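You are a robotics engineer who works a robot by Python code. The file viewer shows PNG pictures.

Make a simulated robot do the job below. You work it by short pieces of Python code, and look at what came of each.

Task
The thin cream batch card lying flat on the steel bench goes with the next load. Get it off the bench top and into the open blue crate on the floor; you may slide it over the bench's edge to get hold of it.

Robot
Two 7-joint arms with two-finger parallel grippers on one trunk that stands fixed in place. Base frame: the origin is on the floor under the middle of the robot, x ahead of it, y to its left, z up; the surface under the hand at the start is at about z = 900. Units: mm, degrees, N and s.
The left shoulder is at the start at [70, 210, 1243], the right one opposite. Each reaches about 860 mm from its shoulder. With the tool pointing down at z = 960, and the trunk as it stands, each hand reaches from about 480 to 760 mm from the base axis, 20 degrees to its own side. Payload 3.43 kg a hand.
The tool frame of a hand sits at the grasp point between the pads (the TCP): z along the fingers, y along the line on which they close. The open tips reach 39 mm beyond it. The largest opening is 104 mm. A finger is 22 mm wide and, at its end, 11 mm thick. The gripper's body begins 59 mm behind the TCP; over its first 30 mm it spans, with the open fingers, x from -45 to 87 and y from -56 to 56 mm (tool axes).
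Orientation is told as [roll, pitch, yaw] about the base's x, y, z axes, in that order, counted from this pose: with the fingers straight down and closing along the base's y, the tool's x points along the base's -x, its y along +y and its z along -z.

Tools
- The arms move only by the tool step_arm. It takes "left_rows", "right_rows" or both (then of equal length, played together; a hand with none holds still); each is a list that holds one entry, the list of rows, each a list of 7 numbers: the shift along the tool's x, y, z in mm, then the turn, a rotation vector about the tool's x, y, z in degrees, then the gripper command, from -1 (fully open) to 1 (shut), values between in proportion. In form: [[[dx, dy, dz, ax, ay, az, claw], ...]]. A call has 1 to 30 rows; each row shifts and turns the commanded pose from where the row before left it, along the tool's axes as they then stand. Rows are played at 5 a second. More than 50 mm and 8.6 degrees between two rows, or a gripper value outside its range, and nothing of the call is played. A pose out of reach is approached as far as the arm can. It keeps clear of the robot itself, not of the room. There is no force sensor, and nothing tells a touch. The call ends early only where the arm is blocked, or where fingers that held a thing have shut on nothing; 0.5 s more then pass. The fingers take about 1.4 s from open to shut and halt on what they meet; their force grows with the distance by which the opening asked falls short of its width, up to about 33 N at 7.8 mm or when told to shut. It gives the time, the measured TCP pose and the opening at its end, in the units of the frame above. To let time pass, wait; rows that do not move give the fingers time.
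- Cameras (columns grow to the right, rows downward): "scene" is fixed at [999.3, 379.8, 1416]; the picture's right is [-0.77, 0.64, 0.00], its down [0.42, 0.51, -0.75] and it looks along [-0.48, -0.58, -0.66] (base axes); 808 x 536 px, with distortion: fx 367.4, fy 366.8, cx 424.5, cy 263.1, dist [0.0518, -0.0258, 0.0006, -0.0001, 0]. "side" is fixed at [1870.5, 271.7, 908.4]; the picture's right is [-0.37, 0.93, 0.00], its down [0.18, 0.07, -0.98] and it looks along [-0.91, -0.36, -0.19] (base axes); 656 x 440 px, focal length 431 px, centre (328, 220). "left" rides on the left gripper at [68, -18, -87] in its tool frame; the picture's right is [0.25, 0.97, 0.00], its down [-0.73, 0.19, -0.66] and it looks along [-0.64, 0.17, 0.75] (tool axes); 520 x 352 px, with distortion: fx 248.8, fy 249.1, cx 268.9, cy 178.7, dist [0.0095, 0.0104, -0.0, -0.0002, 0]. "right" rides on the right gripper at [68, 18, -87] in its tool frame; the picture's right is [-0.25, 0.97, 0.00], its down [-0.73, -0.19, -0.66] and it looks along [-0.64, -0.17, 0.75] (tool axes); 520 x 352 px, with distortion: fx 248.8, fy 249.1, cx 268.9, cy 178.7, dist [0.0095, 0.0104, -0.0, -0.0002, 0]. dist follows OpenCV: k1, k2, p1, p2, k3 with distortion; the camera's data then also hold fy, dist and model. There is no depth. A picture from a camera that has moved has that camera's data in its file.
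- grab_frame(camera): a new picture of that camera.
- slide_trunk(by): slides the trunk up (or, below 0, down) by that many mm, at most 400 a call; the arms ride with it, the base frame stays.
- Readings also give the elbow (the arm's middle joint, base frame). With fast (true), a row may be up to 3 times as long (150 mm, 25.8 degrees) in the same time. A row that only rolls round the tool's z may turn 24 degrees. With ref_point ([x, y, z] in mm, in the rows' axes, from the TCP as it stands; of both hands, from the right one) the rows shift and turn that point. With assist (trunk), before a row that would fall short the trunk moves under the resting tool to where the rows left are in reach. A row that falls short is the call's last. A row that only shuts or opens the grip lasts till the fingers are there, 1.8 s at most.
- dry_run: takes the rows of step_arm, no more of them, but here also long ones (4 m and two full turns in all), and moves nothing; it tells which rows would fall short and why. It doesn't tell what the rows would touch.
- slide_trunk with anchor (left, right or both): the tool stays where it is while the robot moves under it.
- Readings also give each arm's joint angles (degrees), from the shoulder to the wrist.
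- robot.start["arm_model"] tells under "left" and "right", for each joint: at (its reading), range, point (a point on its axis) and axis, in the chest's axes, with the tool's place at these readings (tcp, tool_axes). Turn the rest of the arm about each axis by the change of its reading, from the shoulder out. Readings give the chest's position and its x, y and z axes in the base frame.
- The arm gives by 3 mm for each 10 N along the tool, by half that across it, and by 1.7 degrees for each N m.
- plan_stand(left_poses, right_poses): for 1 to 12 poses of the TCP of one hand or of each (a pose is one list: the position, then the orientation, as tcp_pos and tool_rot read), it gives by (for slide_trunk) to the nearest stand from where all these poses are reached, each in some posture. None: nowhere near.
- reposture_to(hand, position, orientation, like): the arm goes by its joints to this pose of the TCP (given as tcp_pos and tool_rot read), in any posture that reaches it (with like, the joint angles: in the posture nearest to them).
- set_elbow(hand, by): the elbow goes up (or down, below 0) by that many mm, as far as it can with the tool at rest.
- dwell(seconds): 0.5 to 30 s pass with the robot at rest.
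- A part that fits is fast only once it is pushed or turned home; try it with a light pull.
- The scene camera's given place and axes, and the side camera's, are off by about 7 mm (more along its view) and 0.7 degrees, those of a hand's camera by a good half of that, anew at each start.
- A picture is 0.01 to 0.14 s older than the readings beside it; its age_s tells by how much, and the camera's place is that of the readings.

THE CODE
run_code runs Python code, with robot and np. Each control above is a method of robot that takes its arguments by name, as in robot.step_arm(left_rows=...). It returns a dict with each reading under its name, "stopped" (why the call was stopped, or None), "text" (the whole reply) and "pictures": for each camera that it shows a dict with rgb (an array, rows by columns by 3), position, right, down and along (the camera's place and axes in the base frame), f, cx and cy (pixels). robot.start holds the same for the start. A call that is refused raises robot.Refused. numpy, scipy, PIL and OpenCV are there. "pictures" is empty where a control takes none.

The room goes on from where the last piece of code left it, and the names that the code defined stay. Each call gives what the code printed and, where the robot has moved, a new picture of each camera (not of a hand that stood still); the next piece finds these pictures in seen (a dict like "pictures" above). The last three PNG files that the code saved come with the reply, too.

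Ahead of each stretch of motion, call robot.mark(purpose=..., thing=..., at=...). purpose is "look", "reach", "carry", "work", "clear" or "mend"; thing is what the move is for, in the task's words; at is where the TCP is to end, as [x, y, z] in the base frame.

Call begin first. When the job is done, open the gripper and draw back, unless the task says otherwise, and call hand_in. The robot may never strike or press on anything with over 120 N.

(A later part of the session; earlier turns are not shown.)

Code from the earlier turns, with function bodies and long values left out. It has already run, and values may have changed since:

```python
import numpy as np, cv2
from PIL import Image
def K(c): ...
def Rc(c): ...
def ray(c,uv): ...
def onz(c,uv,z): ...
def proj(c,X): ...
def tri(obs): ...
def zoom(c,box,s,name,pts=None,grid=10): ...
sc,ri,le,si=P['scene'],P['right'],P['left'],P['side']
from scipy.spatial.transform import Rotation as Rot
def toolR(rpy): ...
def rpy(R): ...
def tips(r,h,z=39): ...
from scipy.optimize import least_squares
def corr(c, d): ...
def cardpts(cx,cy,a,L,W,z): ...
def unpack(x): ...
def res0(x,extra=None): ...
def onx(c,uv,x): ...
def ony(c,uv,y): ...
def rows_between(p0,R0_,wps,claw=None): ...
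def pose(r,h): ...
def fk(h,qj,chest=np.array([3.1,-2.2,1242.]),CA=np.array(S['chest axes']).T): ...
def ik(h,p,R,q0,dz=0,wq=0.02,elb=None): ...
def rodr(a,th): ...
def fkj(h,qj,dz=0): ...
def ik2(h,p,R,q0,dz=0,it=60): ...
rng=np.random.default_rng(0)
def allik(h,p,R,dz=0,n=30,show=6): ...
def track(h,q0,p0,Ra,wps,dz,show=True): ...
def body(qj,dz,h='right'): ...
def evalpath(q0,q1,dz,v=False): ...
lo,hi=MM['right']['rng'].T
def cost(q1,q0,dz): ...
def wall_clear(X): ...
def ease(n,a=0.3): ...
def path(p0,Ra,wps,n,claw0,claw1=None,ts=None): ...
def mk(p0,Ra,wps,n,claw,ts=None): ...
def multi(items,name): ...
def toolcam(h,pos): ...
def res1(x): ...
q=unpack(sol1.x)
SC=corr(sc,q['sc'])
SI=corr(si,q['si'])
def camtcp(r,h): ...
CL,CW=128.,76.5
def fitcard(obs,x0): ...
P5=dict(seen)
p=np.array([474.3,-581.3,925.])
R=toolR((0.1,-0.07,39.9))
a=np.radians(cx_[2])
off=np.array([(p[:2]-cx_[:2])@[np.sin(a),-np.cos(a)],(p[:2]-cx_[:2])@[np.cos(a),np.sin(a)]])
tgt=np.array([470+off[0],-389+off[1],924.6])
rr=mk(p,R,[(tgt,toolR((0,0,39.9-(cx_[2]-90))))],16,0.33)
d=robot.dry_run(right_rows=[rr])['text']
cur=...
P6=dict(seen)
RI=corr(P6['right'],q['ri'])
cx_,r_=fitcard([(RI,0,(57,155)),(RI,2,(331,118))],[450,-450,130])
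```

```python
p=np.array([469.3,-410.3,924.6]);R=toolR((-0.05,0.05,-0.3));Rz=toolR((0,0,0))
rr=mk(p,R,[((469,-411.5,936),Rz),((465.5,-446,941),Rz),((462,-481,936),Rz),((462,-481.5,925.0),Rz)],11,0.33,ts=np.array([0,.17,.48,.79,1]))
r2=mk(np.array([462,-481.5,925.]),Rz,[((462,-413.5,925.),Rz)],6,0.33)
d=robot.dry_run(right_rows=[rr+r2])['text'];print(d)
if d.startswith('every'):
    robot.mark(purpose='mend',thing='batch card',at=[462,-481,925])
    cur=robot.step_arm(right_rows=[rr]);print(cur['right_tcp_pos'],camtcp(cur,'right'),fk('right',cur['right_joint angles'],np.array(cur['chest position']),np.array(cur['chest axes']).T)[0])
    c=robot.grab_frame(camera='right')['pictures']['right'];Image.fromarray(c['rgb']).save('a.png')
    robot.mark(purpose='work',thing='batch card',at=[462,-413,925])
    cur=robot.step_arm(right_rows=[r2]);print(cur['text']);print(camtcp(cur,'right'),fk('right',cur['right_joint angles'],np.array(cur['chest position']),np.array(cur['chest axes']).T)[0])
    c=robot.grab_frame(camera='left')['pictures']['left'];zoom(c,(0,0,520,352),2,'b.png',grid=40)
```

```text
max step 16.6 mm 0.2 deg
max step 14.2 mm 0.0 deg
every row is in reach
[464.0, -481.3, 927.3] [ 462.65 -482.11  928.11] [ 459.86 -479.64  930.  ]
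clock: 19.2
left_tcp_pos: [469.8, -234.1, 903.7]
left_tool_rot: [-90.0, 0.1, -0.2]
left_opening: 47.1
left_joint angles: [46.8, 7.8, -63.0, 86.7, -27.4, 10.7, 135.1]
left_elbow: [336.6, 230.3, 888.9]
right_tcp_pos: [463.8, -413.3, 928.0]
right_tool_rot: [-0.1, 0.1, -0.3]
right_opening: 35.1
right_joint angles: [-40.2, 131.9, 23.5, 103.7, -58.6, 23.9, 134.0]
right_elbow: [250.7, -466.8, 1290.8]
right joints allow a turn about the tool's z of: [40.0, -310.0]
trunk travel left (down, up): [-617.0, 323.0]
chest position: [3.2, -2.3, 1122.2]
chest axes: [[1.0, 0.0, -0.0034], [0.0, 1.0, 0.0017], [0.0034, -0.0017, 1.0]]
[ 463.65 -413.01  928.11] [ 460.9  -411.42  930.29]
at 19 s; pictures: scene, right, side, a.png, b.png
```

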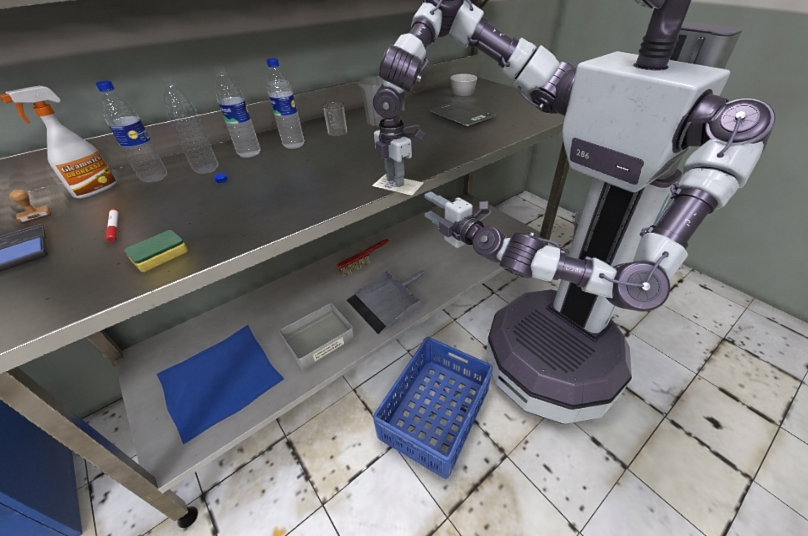

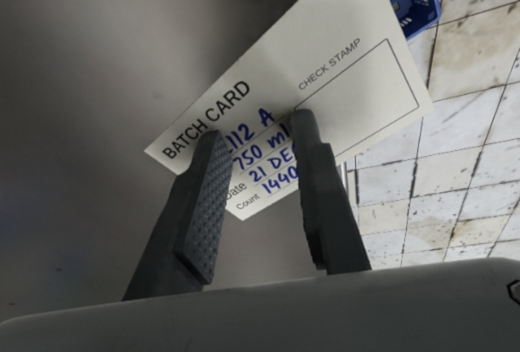

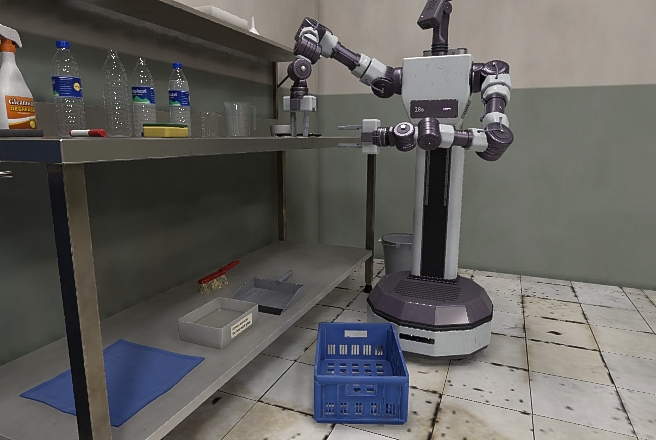

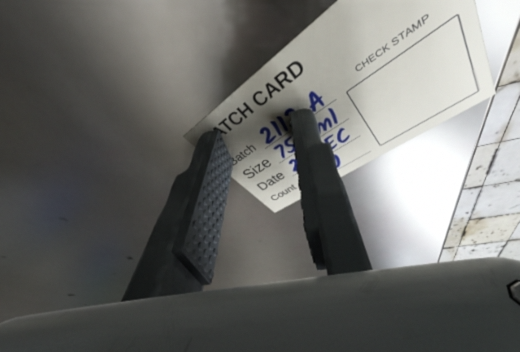

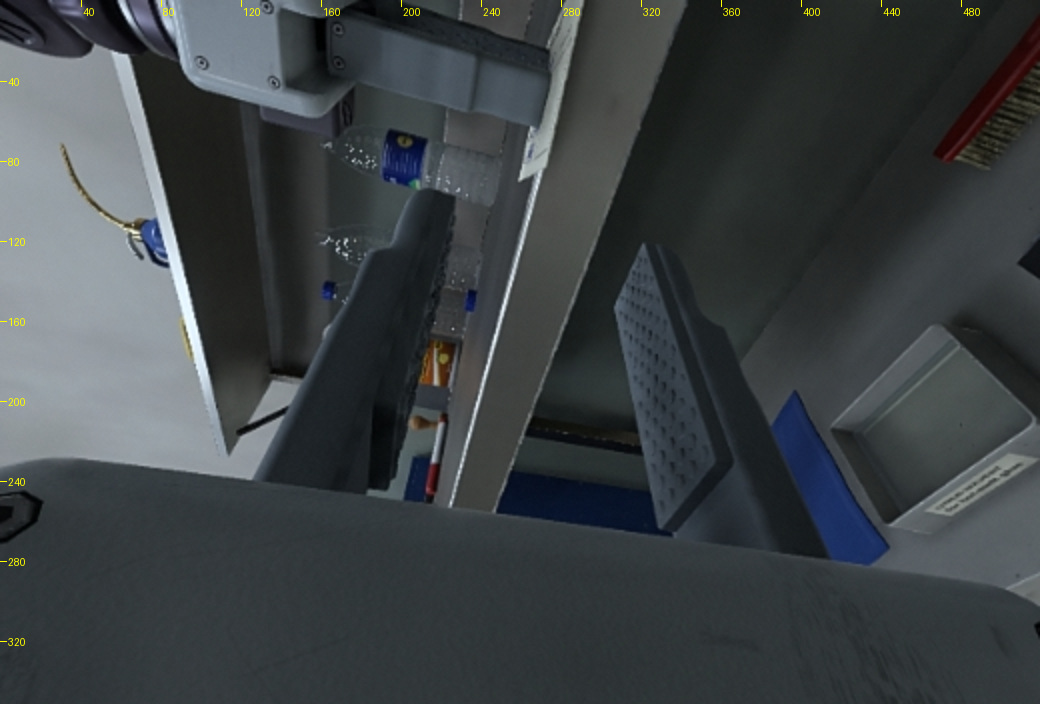

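```python
P7=dict(seen);P7['left']=c;S7=cur;RI=corr(P7['right'],q['ri'])
cx_,r_=fitcard([(RI,0,(143.5,151)),(RI,2,(434.5,110)),(RI,3,(241.5,220.5))],[460,-400,115]);print(cx_,r_)
CP=cardpts(cx_[0],cx_[1],np.radians(cx_[2]),CL,CW,900.);print(CP);print(onz(RI,(346,170),899.5))
multi([(le,(150,62,190,120),10),(le,(340,115,380,165),10)],'a.png')
multi([(c,(205,85,245,135),10),(c,(298,112,338,162),10)],'b.png')
Image.open('a.png').save('a.png');Image.open('b.png').save('b.png')
zoom(c,(210,0,350,130),8,'c.png',grid=10,pts=proj(corr(c,q['le']),CP))
```

```text
[ 464.63 -403.23  114.99] [ 0.4 -0.4 -0.6 -0.1  0.4 -0.1]
[[ 457.   -477.4   900.  ]
 [ 402.92 -361.39  900.  ]
 [ 472.26 -329.06  900.  ]
 [ 526.34 -445.08  900.  ]]
[ 499.44 -371.77  899.5 ]
at 19 s; pictures: a.png, b.png, c.png
```

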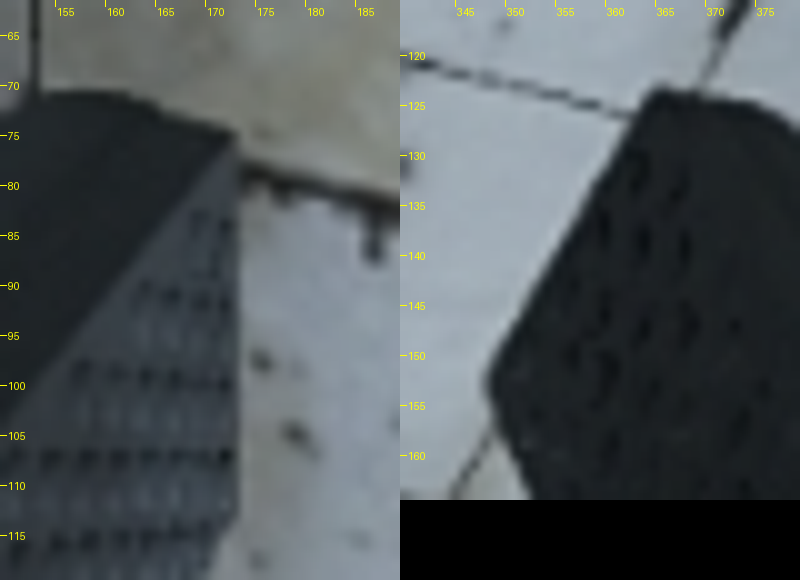

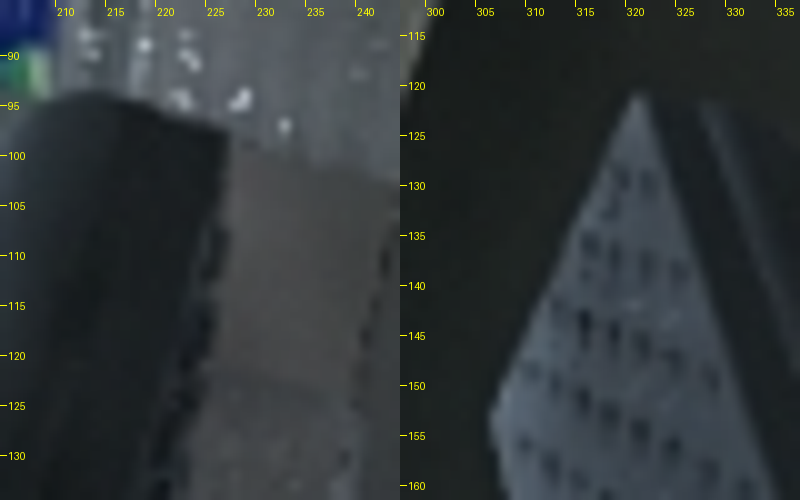

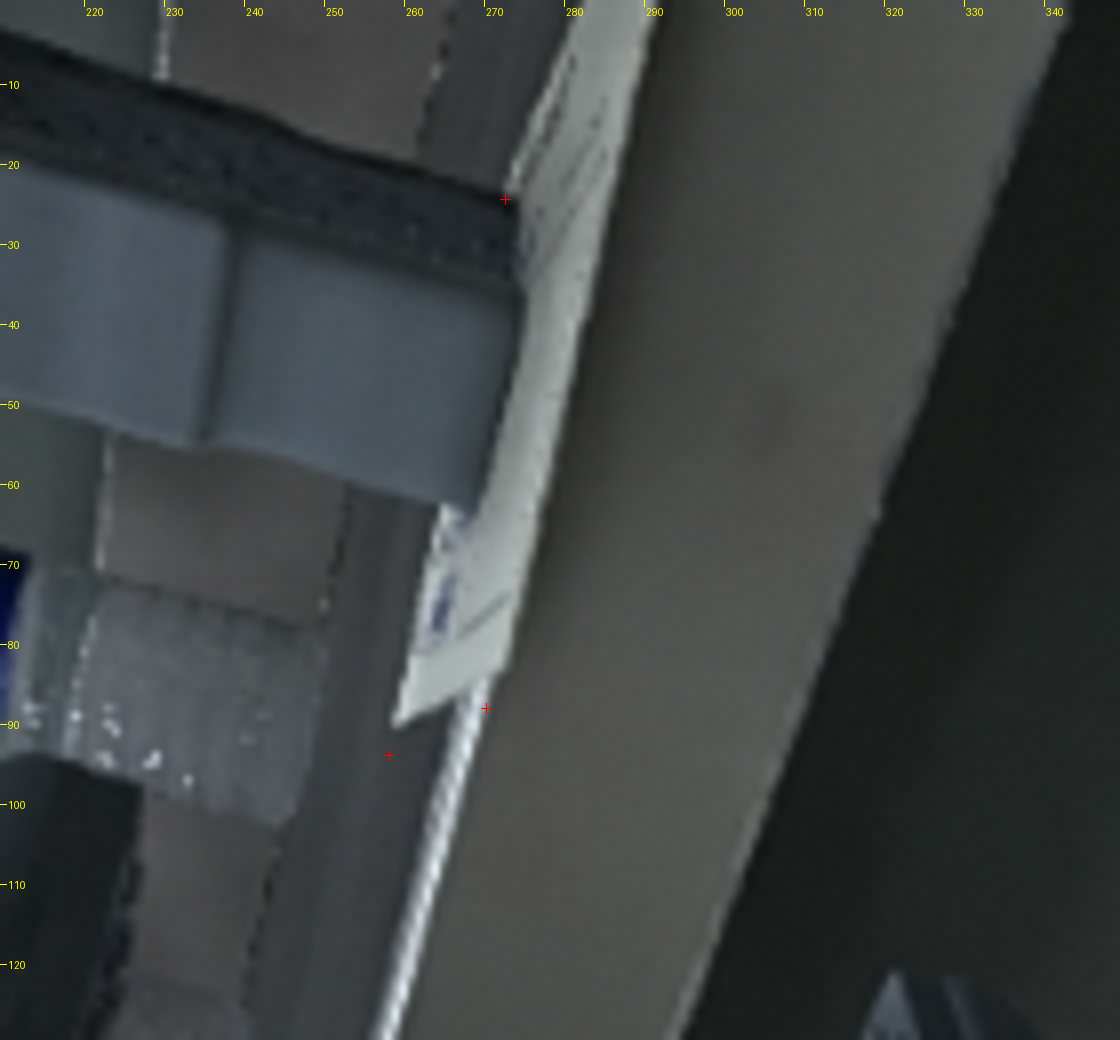

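```python
def fl(x):
    tc=corr(toolcam('left',[68,-18,-87]),x[:6]);w=10.46;dl=.9;zt=x[6];o=23.5+dl
    r=list(x[:6]/(.55*np.array([5,5,8,.5,.5,.5])))
    r+=list(((proj(tc,[[w,-52.8,39],[-w,-52.8,39],[w,52.8,39],[-w,52.8,39],[w,-o,zt],[w,o,zt],[-w,o,zt]])-np.array([(173.5,74.7),(173.5,112.7),(364.6,122.8),(347.6,152.7),(227.5,97.5),(321.1,120.4),(306.2,152.7)]))/.6).ravel())
    cc=corr(P7['left'],x[:6]);r+=list(((proj(cc,CP[[2,3]]+x[7:10])-np.array([(272.7,83),(258.3,90.6)]))/.7).ravel());r+=list(x[7:10]/2)
    return r
sl=least_squares(fl,np.r_[np.zeros(6),28,0,0,0]);print(sl.x,sl.cost);q['le']=sl.x[:6]
pl=np.array([469.8,-234.3,903.2]);Rl=toolR((-90,0.1,-0.2));Rg=toolR((-90,0,0))
G=np.array([464.5,-341,900.6])
rl=mk(pl,Rl,[((465,-295,901),Rg),(G,Rg)],9,0.54)
d=robot.dry_run(left_rows=[rl])['text'];print(d)
if d.startswith('every') and abs(sl.x[9])<2 and sl.x[6]<30:
    robot.mark(purpose='reach',thing='batch card',at=[float(v) for v in G])
    cur=robot.step_arm(left_rows=[rl]);print(cur['text']);print(camtcp(cur,'left'))
    c=robot.grab_frame(camera='right')['pictures']['right'];zoom(c,(0,0,520,352),2,'a.png',grid=40)
    c=robot.grab_frame(camera='side')['pictures']['side'];zoom(c,(285,105,355,165),13,'b.png',grid=5)
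```

```text
[-1.02  3.78  0.98 -0.17  0.15  0.04 28.71 -1.29 -0.27  0.62] 4.373425283851254
max step 15.1 mm 0.1 deg
every row is in reach
clock: 21.3
left_tcp_pos: [467.5, -341.1, 900.1]
left_tool_rot: [-90.1, -0.4, 0.3]
left_opening: 24.0
left_joint angles: [48.6, -8.6, -65.3, 69.0, -24.4, 10.5, 129.5]
left_elbow: [338.8, 128.5, 901.4]
right_tcp_pos: [463.9, -412.9, 928.0]
right_tool_rot: [0.0, 0.2, -0.2]
right_opening: 35.1
right_joint angles: [-40.3, 132.0, 23.5, 103.8, -58.6, 24.0, 134.1]
right_elbow: [250.6, -464.4, 1294.4]
left joints allow a turn about the tool's z of: [360.0, -60.0]
trunk travel left (down, up): [-617.0, 323.0]
chest position: [3.1, -2.9, 1122.0]
chest axes: [[1.0, 0.0, -0.0034], [0.0, 1.0, 0.0023], [0.0034, -0.0023, 1.0]]
[ 467.58 -340.77  900.13]
at 21 s; pictures: scene, left, side, a.png, b.png
```

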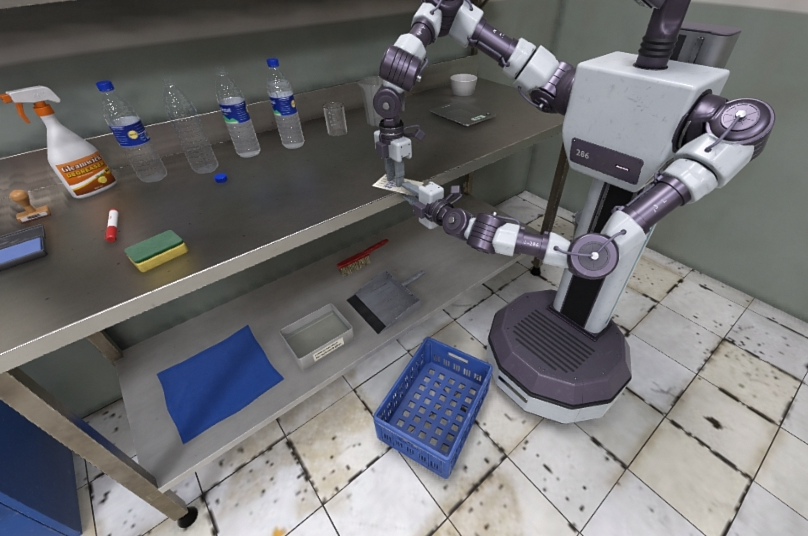

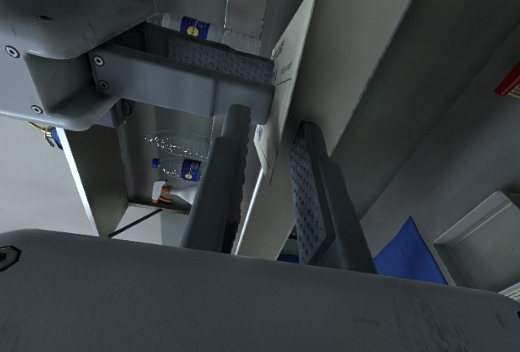

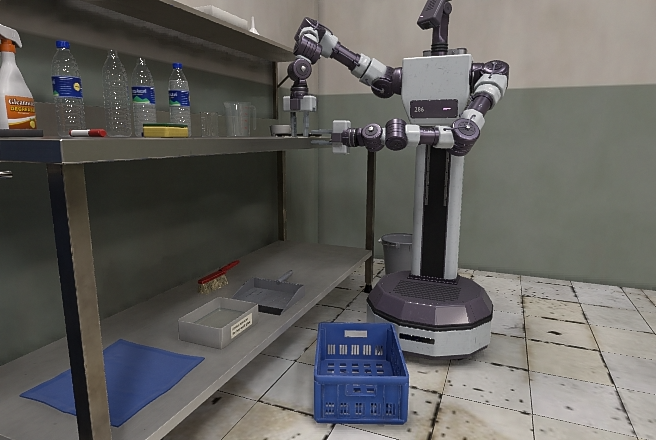

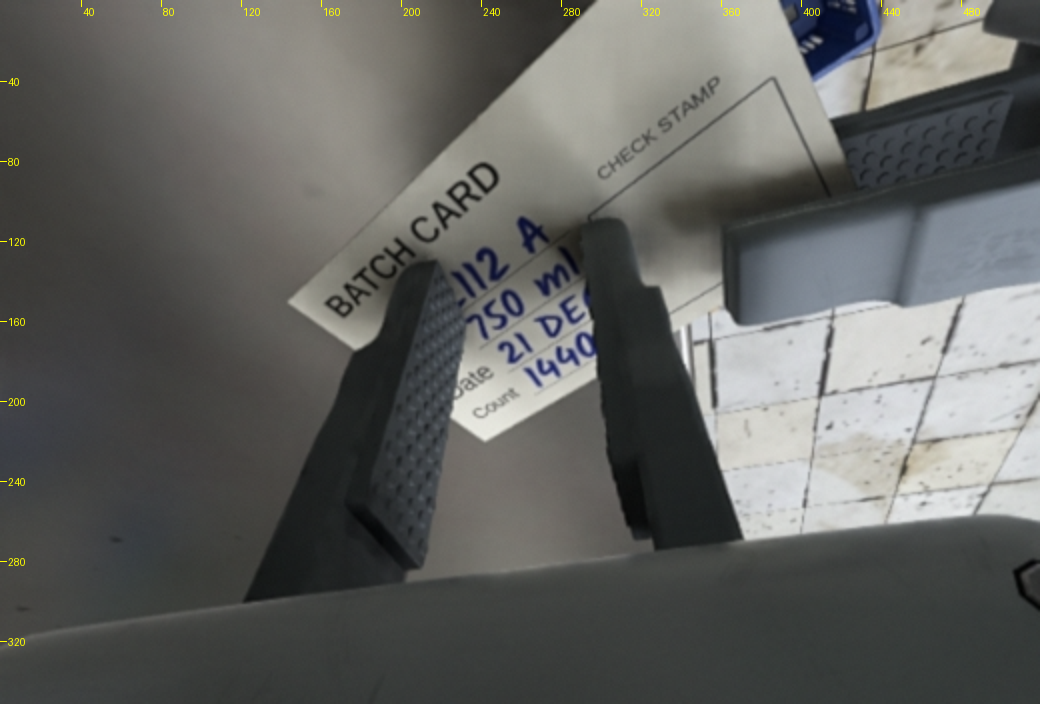

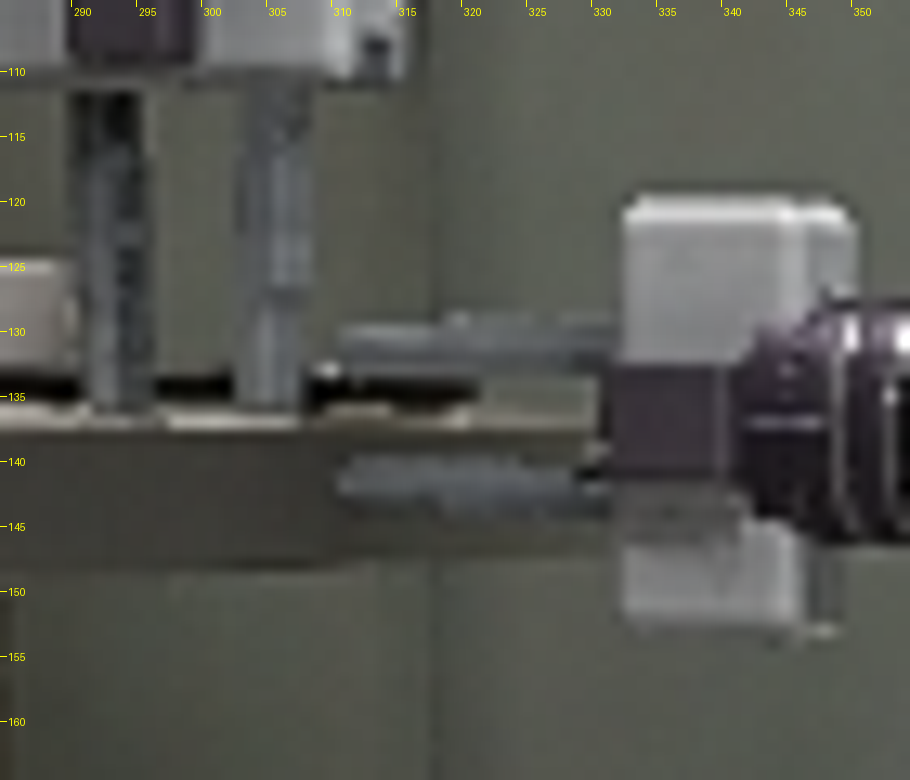

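```python
robot.mark(purpose='reach',thing='batch card',at=[467,-341,900])
cur=robot.step_arm(left_rows=[[[0,0,0,0,0,0,1]]]);print(cur['text'])
c=robot.grab_frame(camera='right')['pictures']['right'];zoom(c,(0,0,520,352),2,'a.png',grid=40)
```

```text
clock: 22.7
left_tcp_pos: [467.1, -341.5, 900.2]
left_tool_rot: [-90.0, -0.3, 0.3]
left_opening: 0.9
left_joint angles: [48.6, -8.7, -65.3, 69.1, -24.5, 10.3, 129.6]
left_elbow: [338.8, 128.5, 901.4]
right_tcp_pos: [463.9, -412.8, 928.0]
right_tool_rot: [0.0, 0.2, -0.2]
right_opening: 35.1
right_joint angles: [-40.3, 132.0, 23.5, 103.8, -58.5, 24.0, 134.1]
right_elbow: [250.6, -464.4, 1294.4]
left joints allow a turn about the tool's z of: [360.0, -60.0]
trunk travel left (down, up): [-617.0, 323.0]
chest position: [3.1, -2.7, 1122.0]
chest axes: [[1.0, 0.0, -0.0034], [0.0, 1.0, 0.0022], [0.0034, -0.0022, 1.0]]
at 23 s; pictures: scene, left, side, a.png
```

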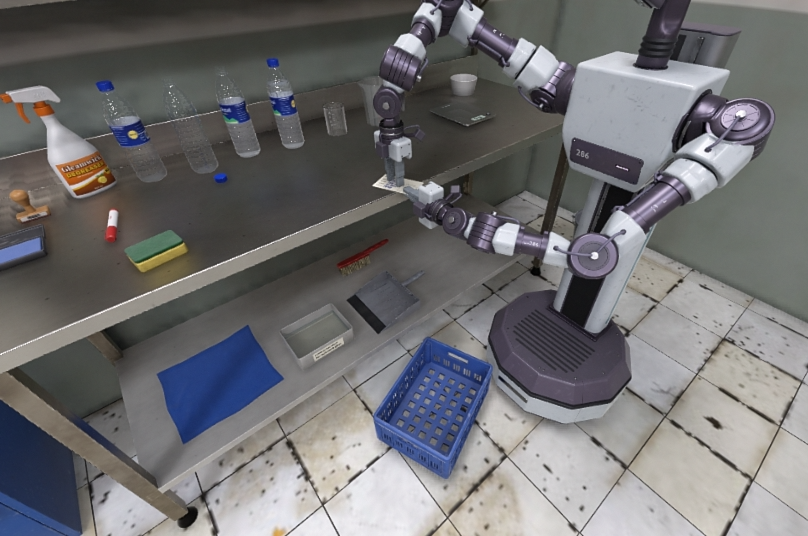

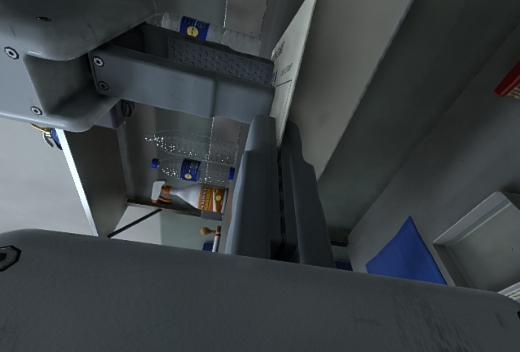

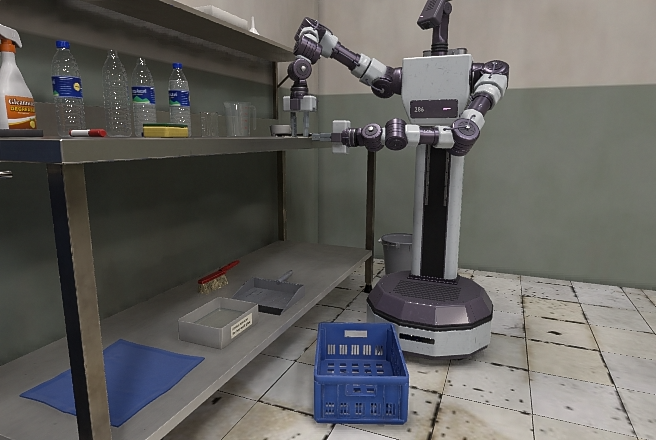

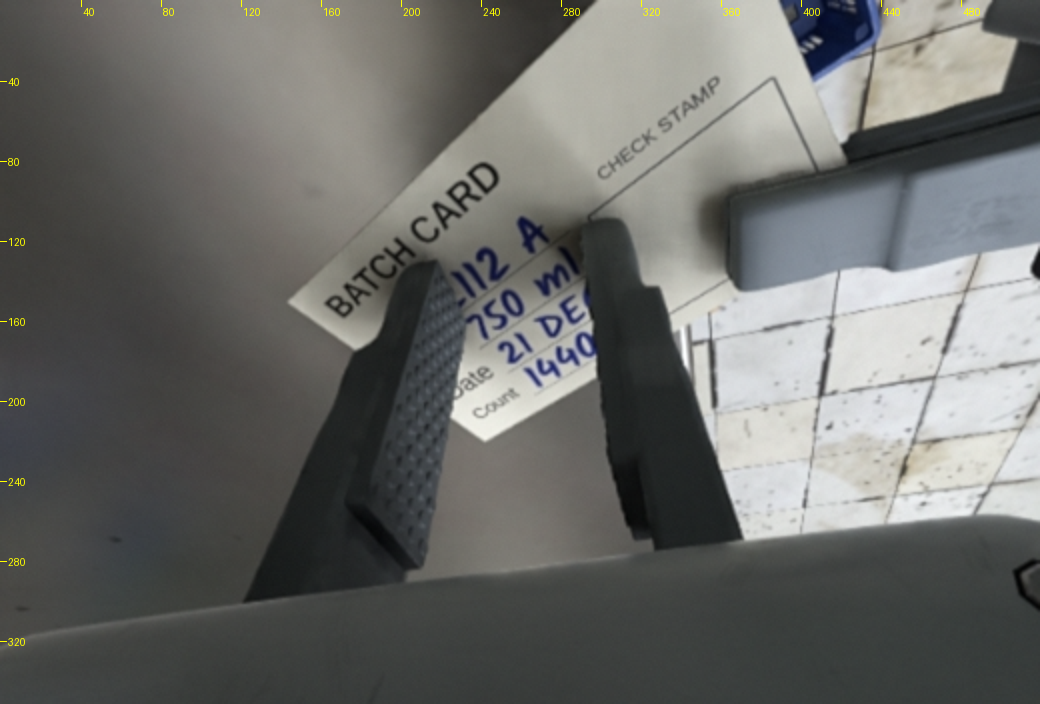

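```python
pg=np.array([467.3,-341.2,900.2]);Rg=toolR(cur['left_tool_rot'])
CT=(CP-pg)@Rg;print(CT)
CC=np.array([514.,-165.5]);ca=q['cr'][2];cu=np.array([np.cos(ca),np.sin(ca)]);cv_=np.array([-np.sin(ca),np.cos(ca)])
GP=np.array([[x,y,z] for x in(-30,0,30) for y in(-58,0,58) for z in(-59,-80,-100,-120)]+[[-47,y,z] for y in(-20,20) for z in(-59,-105)]+[[x,y,z] for x in(55,100) for y in(-45,10) for z in(-65,-95,-125)]+[[x,y,z] for x in(-11,11) for y in(-40,40) for z in(-50,0,28)]+[[42*np.cos(a),42*np.sin(a),z] for a in np.arange(8)*np.pi/4 for z in(-150,-175,-200)])
Rsk=toolR((-90,0,25)).T@toolR((-90,0,0))   # tool relative to a frame along the card
def place(incl,yaw,foot,skew=1):
    Rcard=toolR((-(90-incl),0,yaw));R=Rcard@Rot.from_rotvec(Rot.from_matrix(Rsk).as_rotvec()*skew).as_matrix()
    X=CT@R.T;f=(X[0]+X[3])/2
    return np.r_[foot-f[:2],16-X[:,2].min()],R
qg=np.array(cur['left_joint angles'])
for incl in(40,50,60):
  for yaw in(70,85,100,111):
    dh=np.array([np.sin(np.radians(yaw)),-np.cos(np.radians(yaw))])
    best=None
    for du in(20,50,80,110):
      for dv in(-80,-60,-40,-20,0):
        p,R=place(incl,yaw,CC+cu*du+cv_*dv);cl=min(wall_clear(p+GP@R.T),wall_clear(p+CT@R.T),45)-du*.02-abs(dv)*.02
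        if best is None or cl>best[0]:best=(cl,du,dv,p,R)
    cl,du,dv,p,R=best
    out=[o for o in allik('left',p,R,-520,n=30,show=0) if o[1][6]>0 and o[1][2]<0]
    print(incl,yaw,round(cl),du,dv,np.round(p),np.round(R[:,2],2),(round(out[0][0]),np.round(out[0][1]),np.round(out[0][2])) if out else None)
```

```text
[[ 11.01   0.14 136.14]
 [ 64.48  -0.14  19.85]
 [ -5.02   0.23 -12.11]
 [-58.49   0.51 104.19]]
40 70 0 20 0 [ 457. -100.   93.] [ 0.51 -0.63 -0.58] (21, array([ 12.,  -2., -40.,  51., -14.,  -6., 109.]), array([165., 181., 380.]))
40 85 0 20 0 [ 445. -121.   93.] [ 0.65 -0.48 -0.58] (18, array([ 22.,  -0., -88.,  49.,  23., -16., 154.]), array([202., 178., 393.]))
40 100 11 80 -80 [ 523. -198.   93.] [ 0.76 -0.3  -0.58] None
40 111 30 110 -60 [ 543. -187.   93.] [ 0.8  -0.15 -0.58] None
50 70 9 20 -80 [ 500. -179.  108.] [ 0.4  -0.6  -0.69] (10, array([ 35., -13., -79.,  27.,  -8.,  -3., 154.]), array([268., 104., 446.]))
50 85 16 20 -80 [ 488. -197.  108.] [ 0.54 -0.47 -0.69] (7, array([ 31., -16., -84.,  28.,   5., -15., 165.]), array([243.,  83., 438.]))
50 100 32 50 -60 [ 502. -188.  108.] [ 0.65 -0.32 -0.69] None
50 111 43 80 -40 [ 521. -174.  108.] [ 0.7  -0.19 -0.69] None
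60 70 21 20 -80 [ 516. -185.  119.] [ 0.28 -0.55 -0.78] None
60 85 25 20 -60 [ 498. -180.  119.] [ 0.41 -0.46 -0.78] (9, array([ 27., -14., -53.,  37.,  -8., -26., 142.]), array([240., 101., 429.]))
60 100 35 20 -40 [ 484. -177.  119.] [ 0.52 -0.34 -0.78] (7, array([ 20., -16., -53.,  43.,   9., -32., 142.]), array([202.,  88., 415.]))
60 111 43 50 -40 [ 509. -179.  119.] [ 0.57 -0.23 -0.78] (0, array([ 27., -23., -59.,  25.,  14., -28., 158.]), array([229.,  47., 448.]))
at 23 s; pictures: none, as the robot has not moved
```

```python
pp,Rp=place(60,98,CC+cu*10+cv_*-35);print(pp,rpy(Rp),wall_clear(pp+GP@Rp.T),wall_clear(pp+CT@Rp.T))
print(robot.plan_stand(left_poses=[[*map(float,pp),*map(float,rpy(Rp))]])['text'])
ph=pp+[0,0,400+150]
rv=Rot.from_matrix(Rg.T@Rp).as_rotvec();Ri=lambda s:Rg@Rot.from_rotvec(rv*s).as_matrix()
wl=[(pg+[0,12,7],Rg),((468,-215,915),Ri(.08)),((472,-172,860),Ri(.45)),(ph,Rp)]
rl=mk(pg,Rg,wl,22,1)
for p_,R_,_ in path(pg,Rg,wl,22,1):
    X=p_+CT@R_.T;print(np.round(p_),round(X[:,1].min()),round(X[:,2].min()),end=' | ')
print(robot.dry_run(left_rows=[rl+rows_between(ph,Rp,[(pp+[0,0,400],Rp,1)])])['text'])
track('left',qg,pg,Rg,wl+[(pp+[0,0,400],Rp)],-120)
def cost(q1,q0,dz):
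    A=[];r_=[];Bp=None
    for s in np.linspace(0,1,9):
        a,B,c,r=body(q0+(q1-q0)*s,dz);A.append(a)
        d=np.hypot(np.maximum(c[:,1]+372,0),np.maximum(c[:,2]-900,0))-r
        r_.append(3*max(0,105-d.min()))
        dt=np.hypot(np.maximum(c[3:,0]-170,0),np.maximum(abs(c[3:,1])-170,0))-r[3:]
        r_.append(3*max(0,70-dt.min()))
        if Bp is not None: r_+=list(2.0*np.degrees(cv2.Rodrigues(Bp.T@B)[0].ravel()))
        Bp=B
    A=np.array(A);r_+=list(0.4*np.diff(A,axis=0).ravel())
    r_+=list(3*np.maximum(0,min(A[0,2],A[-1,2])-A[:,2]-15))
    u=A[-1]-A[0];tt=np.clip((A-A[0])@u/(u@u),0,1);r_+=list(3*np.maximum(0,np.linalg.norm(A-A[0]-tt[:,None]*u,axis=1)-140))
    r_+=list(10*np.maximum(0,-305-(c[2:,1]-r[2:])))
    r_+=list(0.1*(q1-q0))
    return np.array(r_)
pr=np.array([463.8,-413,925.]);Rr=toolR((0,0.15,-0.25))
for PL in[(440,-420,1100),(400,-430,1150)]:
    q0=track('right',cur['right_joint angles'],pr,Rr,[(PL,Rr)],-120);res=[]
    for k in range(16):
        s=least_squares(cost,rng.uniform([90,-10,-130,40,-70,-60,0],[160,20,0,130,0,100,160]),bounds=(lo+8,hi-8),args=(q0,-120),max_nfev=40);res.append((s.cost,s.x))
    res.sort(key=lambda t:t[0]);last=0
    for c_,x in res:
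        if c_-last<60:continue
        last=c_;a,B,c,r=body(x,-120);print(round(c_),np.round(x),np.round(a),np.round(B[:,2],1),np.round(c[2]),np.round(evalpath(q0,x,-120)))
```

```text
[ 473.32 -173.75  119.44] [-32.5   21.47  84.88] 27.407264358881967 59.75662932816243
by: -600.0
max step 32.5 mm 7.4 deg
[ 467. -338.  902.] -474 902 | [ 467. -328.  907.] -464 907 | [ 467. -310.  910.] -446 909 | [ 467. -282.  912.] -419 910 | [ 468. -250.  914.] -386 910 | [ 468. -222.  915.] -359 907 | [ 468. -207.  914.] -343 902 | [ 469. -195.  908.] -331 888 | [ 470. -185.  898.] -318 869 | [ 471. -178.  885.] -307 846 | [ 472. -173.  870.] -297 822 | [ 472. -172.  856.] -291 799 | [ 472. -172.  839.] -285 775 | [ 473. -172.  820.] -278 748 | [ 473. -172.  799.] -271 719 | [ 473. -172.  774.] -263 688 | [ 473. -173.  749.] -255 657 | [ 473. -173.  724.] -248 628 | [ 473. -173.  702.] -241 602 | [ 473. -173.  684.] -240 583 | [ 473. -174.  673.] -240 570 | [ 473. -174.  669.] -241 566 | every row is in reach
[ 467.3 -329.2  907.2] [ 49.  -7. -65.  71. -25.  10. 131.] e0.1 [341. 137. 904.]
[ 468. -215.  915.] [ 44.  10. -59.  95. -29.   0. 141.] e0.1 [327. 246. 879.]
[ 472. -172.  860.] [ 36.  13. -57. 109. -28. -35. 160.] e0.1 [290. 262. 847.]
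[ 473.32 -173.75  669.44] [ 27.  -3. -64.  84.  -7. -65. 167.] e0.3 [241. 167. 813.]
[ 473.32 -173.75  519.44] [ 27. -10. -73.  47.   3. -35. 167.] e0.3 [232. 122. 818.]
[ 440. -420. 1100.] [-21. 141.  20.  95. -74.  45. 121.] e0.2 [ 195. -426. 1375.]
15100 [119.   9. -46.  87. -76.  50. 155.] [ 295.  110. 1327.] [-0.4  0.7 -0.6] [ 370. -241. 1311.] [833. 121.  19. 101. 159.]
15237 [117.   8. -39.  94. -76.  36. 140.] [ 295.  123. 1338.] [-0.3  0.8 -0.6] [ 374. -241. 1305.] [852. 129.  18.  99. 154.]
15297 [117.   8. -39.  96. -76.  33. 137.] [ 294.  126. 1338.] [-0.2  0.8 -0.6] [ 373. -241. 1307.] [857. 130.  19.  99. 153.]
15445 [118.   8. -43.  92. -72.  40. 145.] [ 295.  127. 1336.] [-0.3  0.8 -0.6] [ 372. -241. 1308.] [858. 130.  19. 100. 155.]
16874 [115.   8. -40.  60. -76.  96.  95.] [ 309.  -12. 1465.] [-0.9  0.4  0. ] [ 381. -241. 1293.] [723. 101.   0.  95. 194.]
18001 [113.   5.  -3.  49. -68.  93.  91.] [ 302. -168. 1576.] [-1.   0.1  0.3] [ 382. -241. 1290.] [657. 118.   0.  94. 218.]
19019 [111.   5.  -1.  55. -28.  87. 104.] [ 299. -194. 1608.] [-1.   0.1  0.3] [ 389. -240. 1277.] [672. 141.   0.  90. 222.]
34620 [ 149.   10. -108.  126.  -32.   47.   92.] [ 273.   21. 1076.] [-0.2  0.1 -1. ] [ 260. -240. 1422.] [751. 100.  47.  64. 197.]
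48282 [118.   8. -38. 115. -76.  48. 151.] [ 195.   69. 1252.] [-0.4  0.5 -0.8] [ 371. -240. 1309.] [748. 108.  19. 100. 162.]
56270 [127.  10. -75. 134. -69.  40. 111.] [ 254.    7. 1064.] [-0.1  0.1 -1. ] [ 349. -243. 1341.] [685.  95.  50.  50. 179.]
[ 400. -430. 1150.] [-12. 142.  16.  95. -81.  50. 113.] e0.3 [ 157. -419. 1397.]
14700 [108.   6. -16.  87. -76.  36. 157.] [ 294.   65. 1449.] [-0.5  0.9 -0.1] [ 396. -241. 1260.] [800. 141.  18.  97. 151.]
14841 [106.   5.   2.  93. -76.  18. 138.] [ 296.   10. 1523.] [-0.3  0.9  0.2] [ 402. -241. 1247.] [774. 143.   1.  93. 150.]
15115 [112.   9. -50.  68. -76. 106. 112.] [ 304.  -12. 1409.] [-1.   0.2  0. ] [ 392. -240. 1271.] [656.  86.  18. 100. 192.]
15614 [107.   5.  -1.  59. -76.  80. 114.] [ 305. -126. 1539.] [-0.9  0.3  0.3] [ 398. -240. 1256.] [602.  99.   0.  96. 200.]
16377 [137.   9. -62.  70. -73.  66. 141.] [ 296.  102. 1405.] [-0.4  0.7 -0.6] [ 299. -241. 1393.] [858. 135.  23. 137. 166.]
16448 [108.   5.  -1.  60. -40.  84. 121.] [ 304. -175. 1585.] [-0.9  0.1  0.3] [ 397. -240. 1258.] [598. 115.   0.  96. 212.]
16577 [108.   5.  -1.  60. -36.  82. 118.] [ 306. -176. 1595.] [-0.9  0.2  0.3] [ 397. -240. 1258.] [610. 120.   0.  96. 211.]
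18746 [143.  10. -79.  80. -44.  64. 121.] [ 295.  144. 1370.] [-0.3  0.7 -0.7] [ 276. -241. 1410.] [891. 150.  30. 140. 177.]
21643 [ 148.   10. -111.  123.  -32.   53.  103.] [ 278.   16. 1082.] [-0.2  0.1 -1. ] [ 264. -240. 1419.] [739. 100.  37.  80. 188.]
21725 [ 148.   10. -109.  123.  -35.   53.  113.] [ 279.   15. 1083.] [-0.2  0.  -1. ] [ 266. -240. 1418.] [734. 100.  37.  79. 183.]
21789 [ 148.   10. -110.  124.  -29.   46.  112.] [ 279.   39. 1081.] [-0.2  0.1 -1. ] [ 264. -240. 1419.] [771. 106.  36.  80. 182.]
21947 [ 149.   -0. -115.  114.  -24.   58.   87.] [ 280.   63. 1078.] [-0.3  0.  -1. ] [ 262. -179. 1420.] [810. 115.  34.  81. 205.]
47922 [109.   6. -13. 108. -75.  48. 154.] [ 175.   29. 1374.] [-0.6  0.7 -0.4] [ 393. -240. 1268.] [712. 119.  18.  99. 159.]
48400 [108.   5.   2. 104. -75.  43. 145.] [ 171.  -21. 1454.] [-0.6  0.8 -0.2] [ 396. -240. 1261.] [685. 121.   0.  97. 165.]
at 23 s; pictures: scene, side
```

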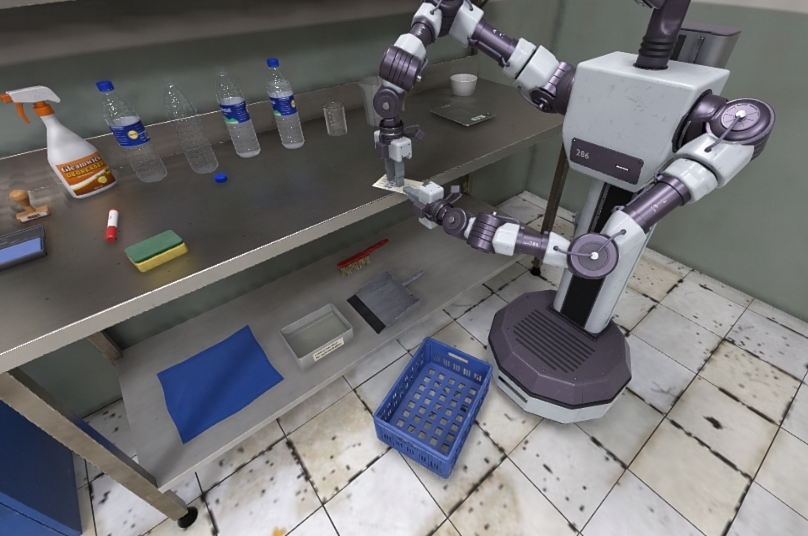

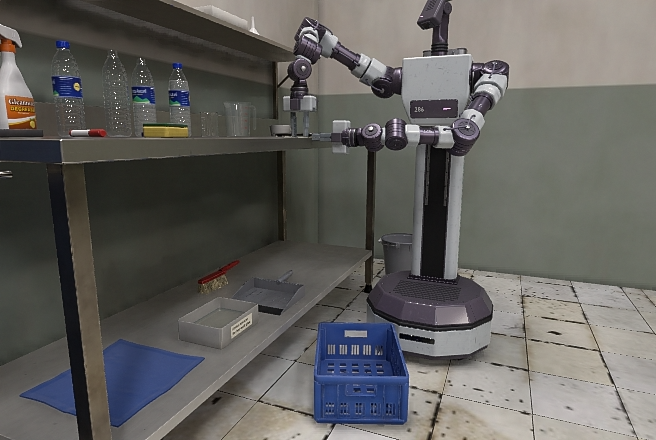

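```python
cands=[]
for PL in[(440,-420,1100),(420,-425,1150),(400,-440,1200)]:
    q0=track('right',cur['right_joint angles'],pr,Rr,[(PL,Rr)],-120)
    for x in(330,380,440):
      for y in(-170,-100,-30):
        for z in(1080,1150,1220,1290):
          for o in[(0,0,0),(0,0,50),(25,0,20),(45,0,20)]:
            for seed in([140,5,-100,100,-70,50,120],[120,5,-60,100,-76,40,120]):
              qj,e,pts=ik2('right',np.array([x,y,z],float),toolR(o),seed,-120,30)
              if e<1 and pts[3][1]>-255 and min((qj-lo).min(),(hi-qj).min())>3:
                m=evalpath(q0,qj,-120)
                if m[1]<170 and m[2]<35 and m[3]>80: cands.append((m[0]+m[4]+PL[2]-1100,PL,(x,y,z),o,qj,m,pts[3]))
cands.sort(key=lambda t:t[0])
for c_ in cands[:14]: print(round(c_[0]),c_[1],c_[2],c_[3],np.round(c_[4]),np.round(c_[5]),np.round(c_[6]))
```

```text
[ 440. -420. 1100.] [-21. 141.  20.  95. -74.  45. 121.] e0.2 [ 195. -426. 1375.]
[ 420. -425. 1150.] [-16. 145.  17.  91. -80.  52. 113.] e0.3 [ 176. -408. 1398.]
[ 400. -440. 1200.] [-10. 147.  12.  87. -84.  56. 104.] e10.0 [ 149. -397. 1414.]
at 23 s; pictures: none, as the robot has not moved
```

```python
pp,Rp=place(60,96,CC+cu*15+cv_*-42);print(pp,rpy(Rp),wall_clear(pp+GP@Rp.T),wall_clear(pp+CT@Rp.T))
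ph=pp+[0,0,400+160]
rv=Rot.from_matrix(Rg.T@Rp).as_rotvec()
wl=[(pg+[0,12,7],Rg),((468,-215,915),Ri(.08)),((473,-176,860),Ri(.45)),(ph,Rp)]
rl=[[0,0,0,0,0,0,1]]*2+mk(pg,Rg,wl,23,1)
rr=mk(pr,Rr,[(pr+[0,0,40],Rr),((425,-425,1135),Rr)],14,-1)
for i in range(3): rr[i][6]=0.33
print(np.cumsum(np.array(rr)[:,2])[:6])
rr+=[[0,0,0,0,0,0,-1]]*(len(rl)-len(rr))
d=robot.dry_run(left_rows=[rl+rows_between(ph,Rp,[(pp+[0,0,395],Rp,1)])],right_rows=[rr+[[0,0,0,0,0,0,-1]]])['text'];print(d)
if d.startswith('every'):
    robot.mark(purpose='carry',thing='batch card',at=[float(v) for v in ph])
    cur=robot.step_arm(left_rows=[rl],right_rows=[rr]);print(cur['text'])
```

```text
[ 481.28 -176.28  119.44] [-32.5   21.47  82.88] 29.930430689173345 53.083406431553854
max step 30.6 mm 7.1 deg
max step 19.9 mm 0.0 deg
[ -3.66 -14.11 -29.86 -48.59 -67.89 -87.13]
every row is in reach
clock: 28.2
left_tcp_pos: [480.1, -175.9, 678.4]
left_tool_rot: [-32.2, 21.8, 83.0]
left_opening: 0.9
left_joint angles: [20.0, -6.8, -53.8, 85.7, 0.3, -66.3, 146.3]
left_elbow: [204.3, 143.6, 801.3]
right_tcp_pos: [425.4, -426.8, 1136.0]
right_tool_rot: [0.2, 0.1, -0.2]
right_opening: 104.1
right_joint angles: [-14.9, 144.4, 14.6, 94.1, -74.7, 51.0, 116.6]
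right_elbow: [172.9, -411.3, 1400.8]
left joints allow a turn about the tool's z of: [360.0, 0.0]
right joints allow a turn about the tool's z of: [50.0, -290.0]
trunk travel left (down, up): [-617.0, 323.0]
chest position: [2.6, -2.6, 1121.8]
chest axes: [[1.0, 0.0, -0.0029], [0.0, 1.0, 0.0021], [0.0029, -0.0021, 1.0]]
at 28 s; pictures: scene, right, left, side
```

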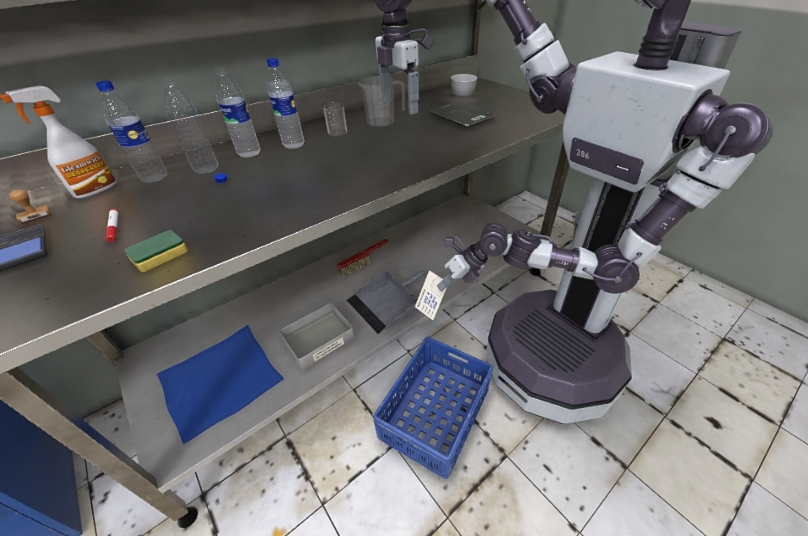

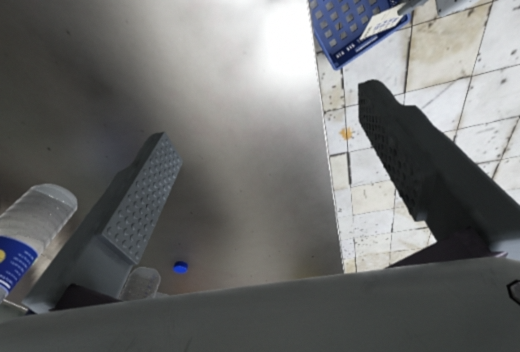

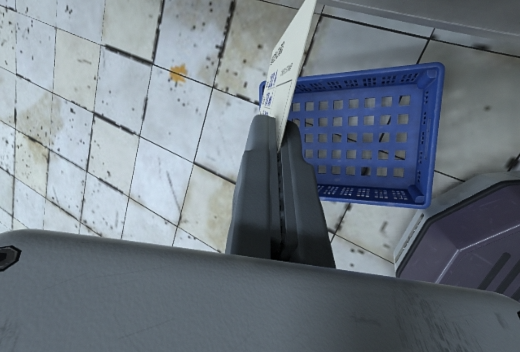

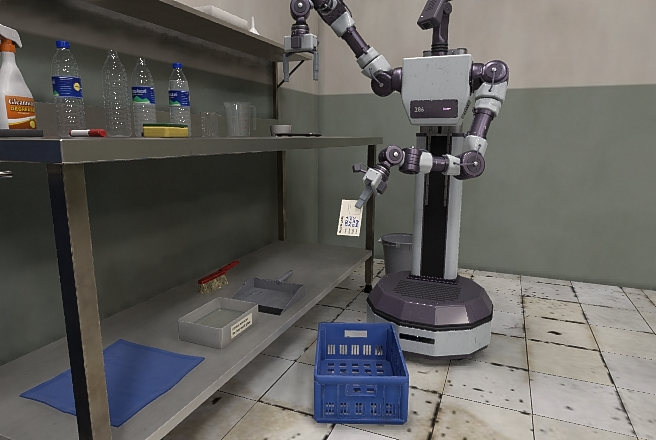

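```python
P8=dict(seen);S8=cur
q0=np.array(cur['right_joint angles'])
for x in [(112,6,-25,78,-74,55,125),(125,7,-50,75,-72,60,120),(135,7,-65,75,-70,60,120),(115,6,-25,65,-70,55,120),(110,6,-10,70,-72,50,117),(145,7,-85,90,-65,55,117),(150,7,-105,105,-50,50,110)]:
    x=np.array(x,float);a,B,c,r=body(x,-120);print(x,np.round(a),np.round(B[:,2],1),np.round(c[2]),round((c[2:,1]-r[2:]).min()),np.round(evalpath(q0,x,-120)))
print(tri([(SC,(668,10)),(SI,(439,30))]))
LE=corr(P8['left'],q['le'])
p,R=pose(cur,'left');X=p+CT@R.T
zoom(P8['left'],(230,0,470,230),4,'a.png',grid=20,pts=np.vstack([proj(LE,cardpts(*q['cr'])),proj(LE,X)]))
zoom(P8['scene'],(400,250,480,330),10,'b.png',grid=10,pts=proj(SC,X))
```

```text
[112.   6. -25.  78. -74.  55. 125.] [ 277.   64. 1443.] [-0.7  0.7 -0.2] [ 388. -233. 1281.] -298 [802. 132.   2. 100. 170.]
[125.   7. -50.  75. -72.  60. 120.] [ 290.  117. 1384.] [-0.5  0.7 -0.5] [ 349. -229. 1342.] -294 [871. 136.  21. 118. 170.]
[135.   7. -65.  75. -70.  60. 120.] [ 310.  131. 1355.] [-0.3  0.6 -0.7] [ 312. -225. 1383.] -290 [894. 132.  31. 131. 170.]
[115.   6. -25.  65. -70.  55. 120.] [ 318.   61. 1503.] [-0.6  0.8 -0. ] [ 379. -233. 1297.] -298 [847. 149.   0. 105. 172.]
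[110.   6. -10.  70. -72.  50. 117.] [ 306.    5. 1530.] [-0.7  0.7  0.1] [ 391. -241. 1271.] -306 [778. 137.   0.  99. 174.]
[145.   7. -85.  90. -65.  55. 117.] [ 337.  109. 1256.] [-0.   0.4 -0.9] [ 271. -222. 1416.] -287 [839. 108.  60. 112. 175.]
[ 150.    7. -105.  105.  -50.   50.  110.] [ 366.   60. 1158.] [ 0.   0.2 -1. ] [ 254. -223. 1427.] -288 [766. 102.  92.  81. 182.]
(array([  68.3 ,   -2.43, 1304.89]), [np.float64(1.1802523275061696), np.float64(1.1802523275061572)])
at 28 s; pictures: a.png, b.png
```

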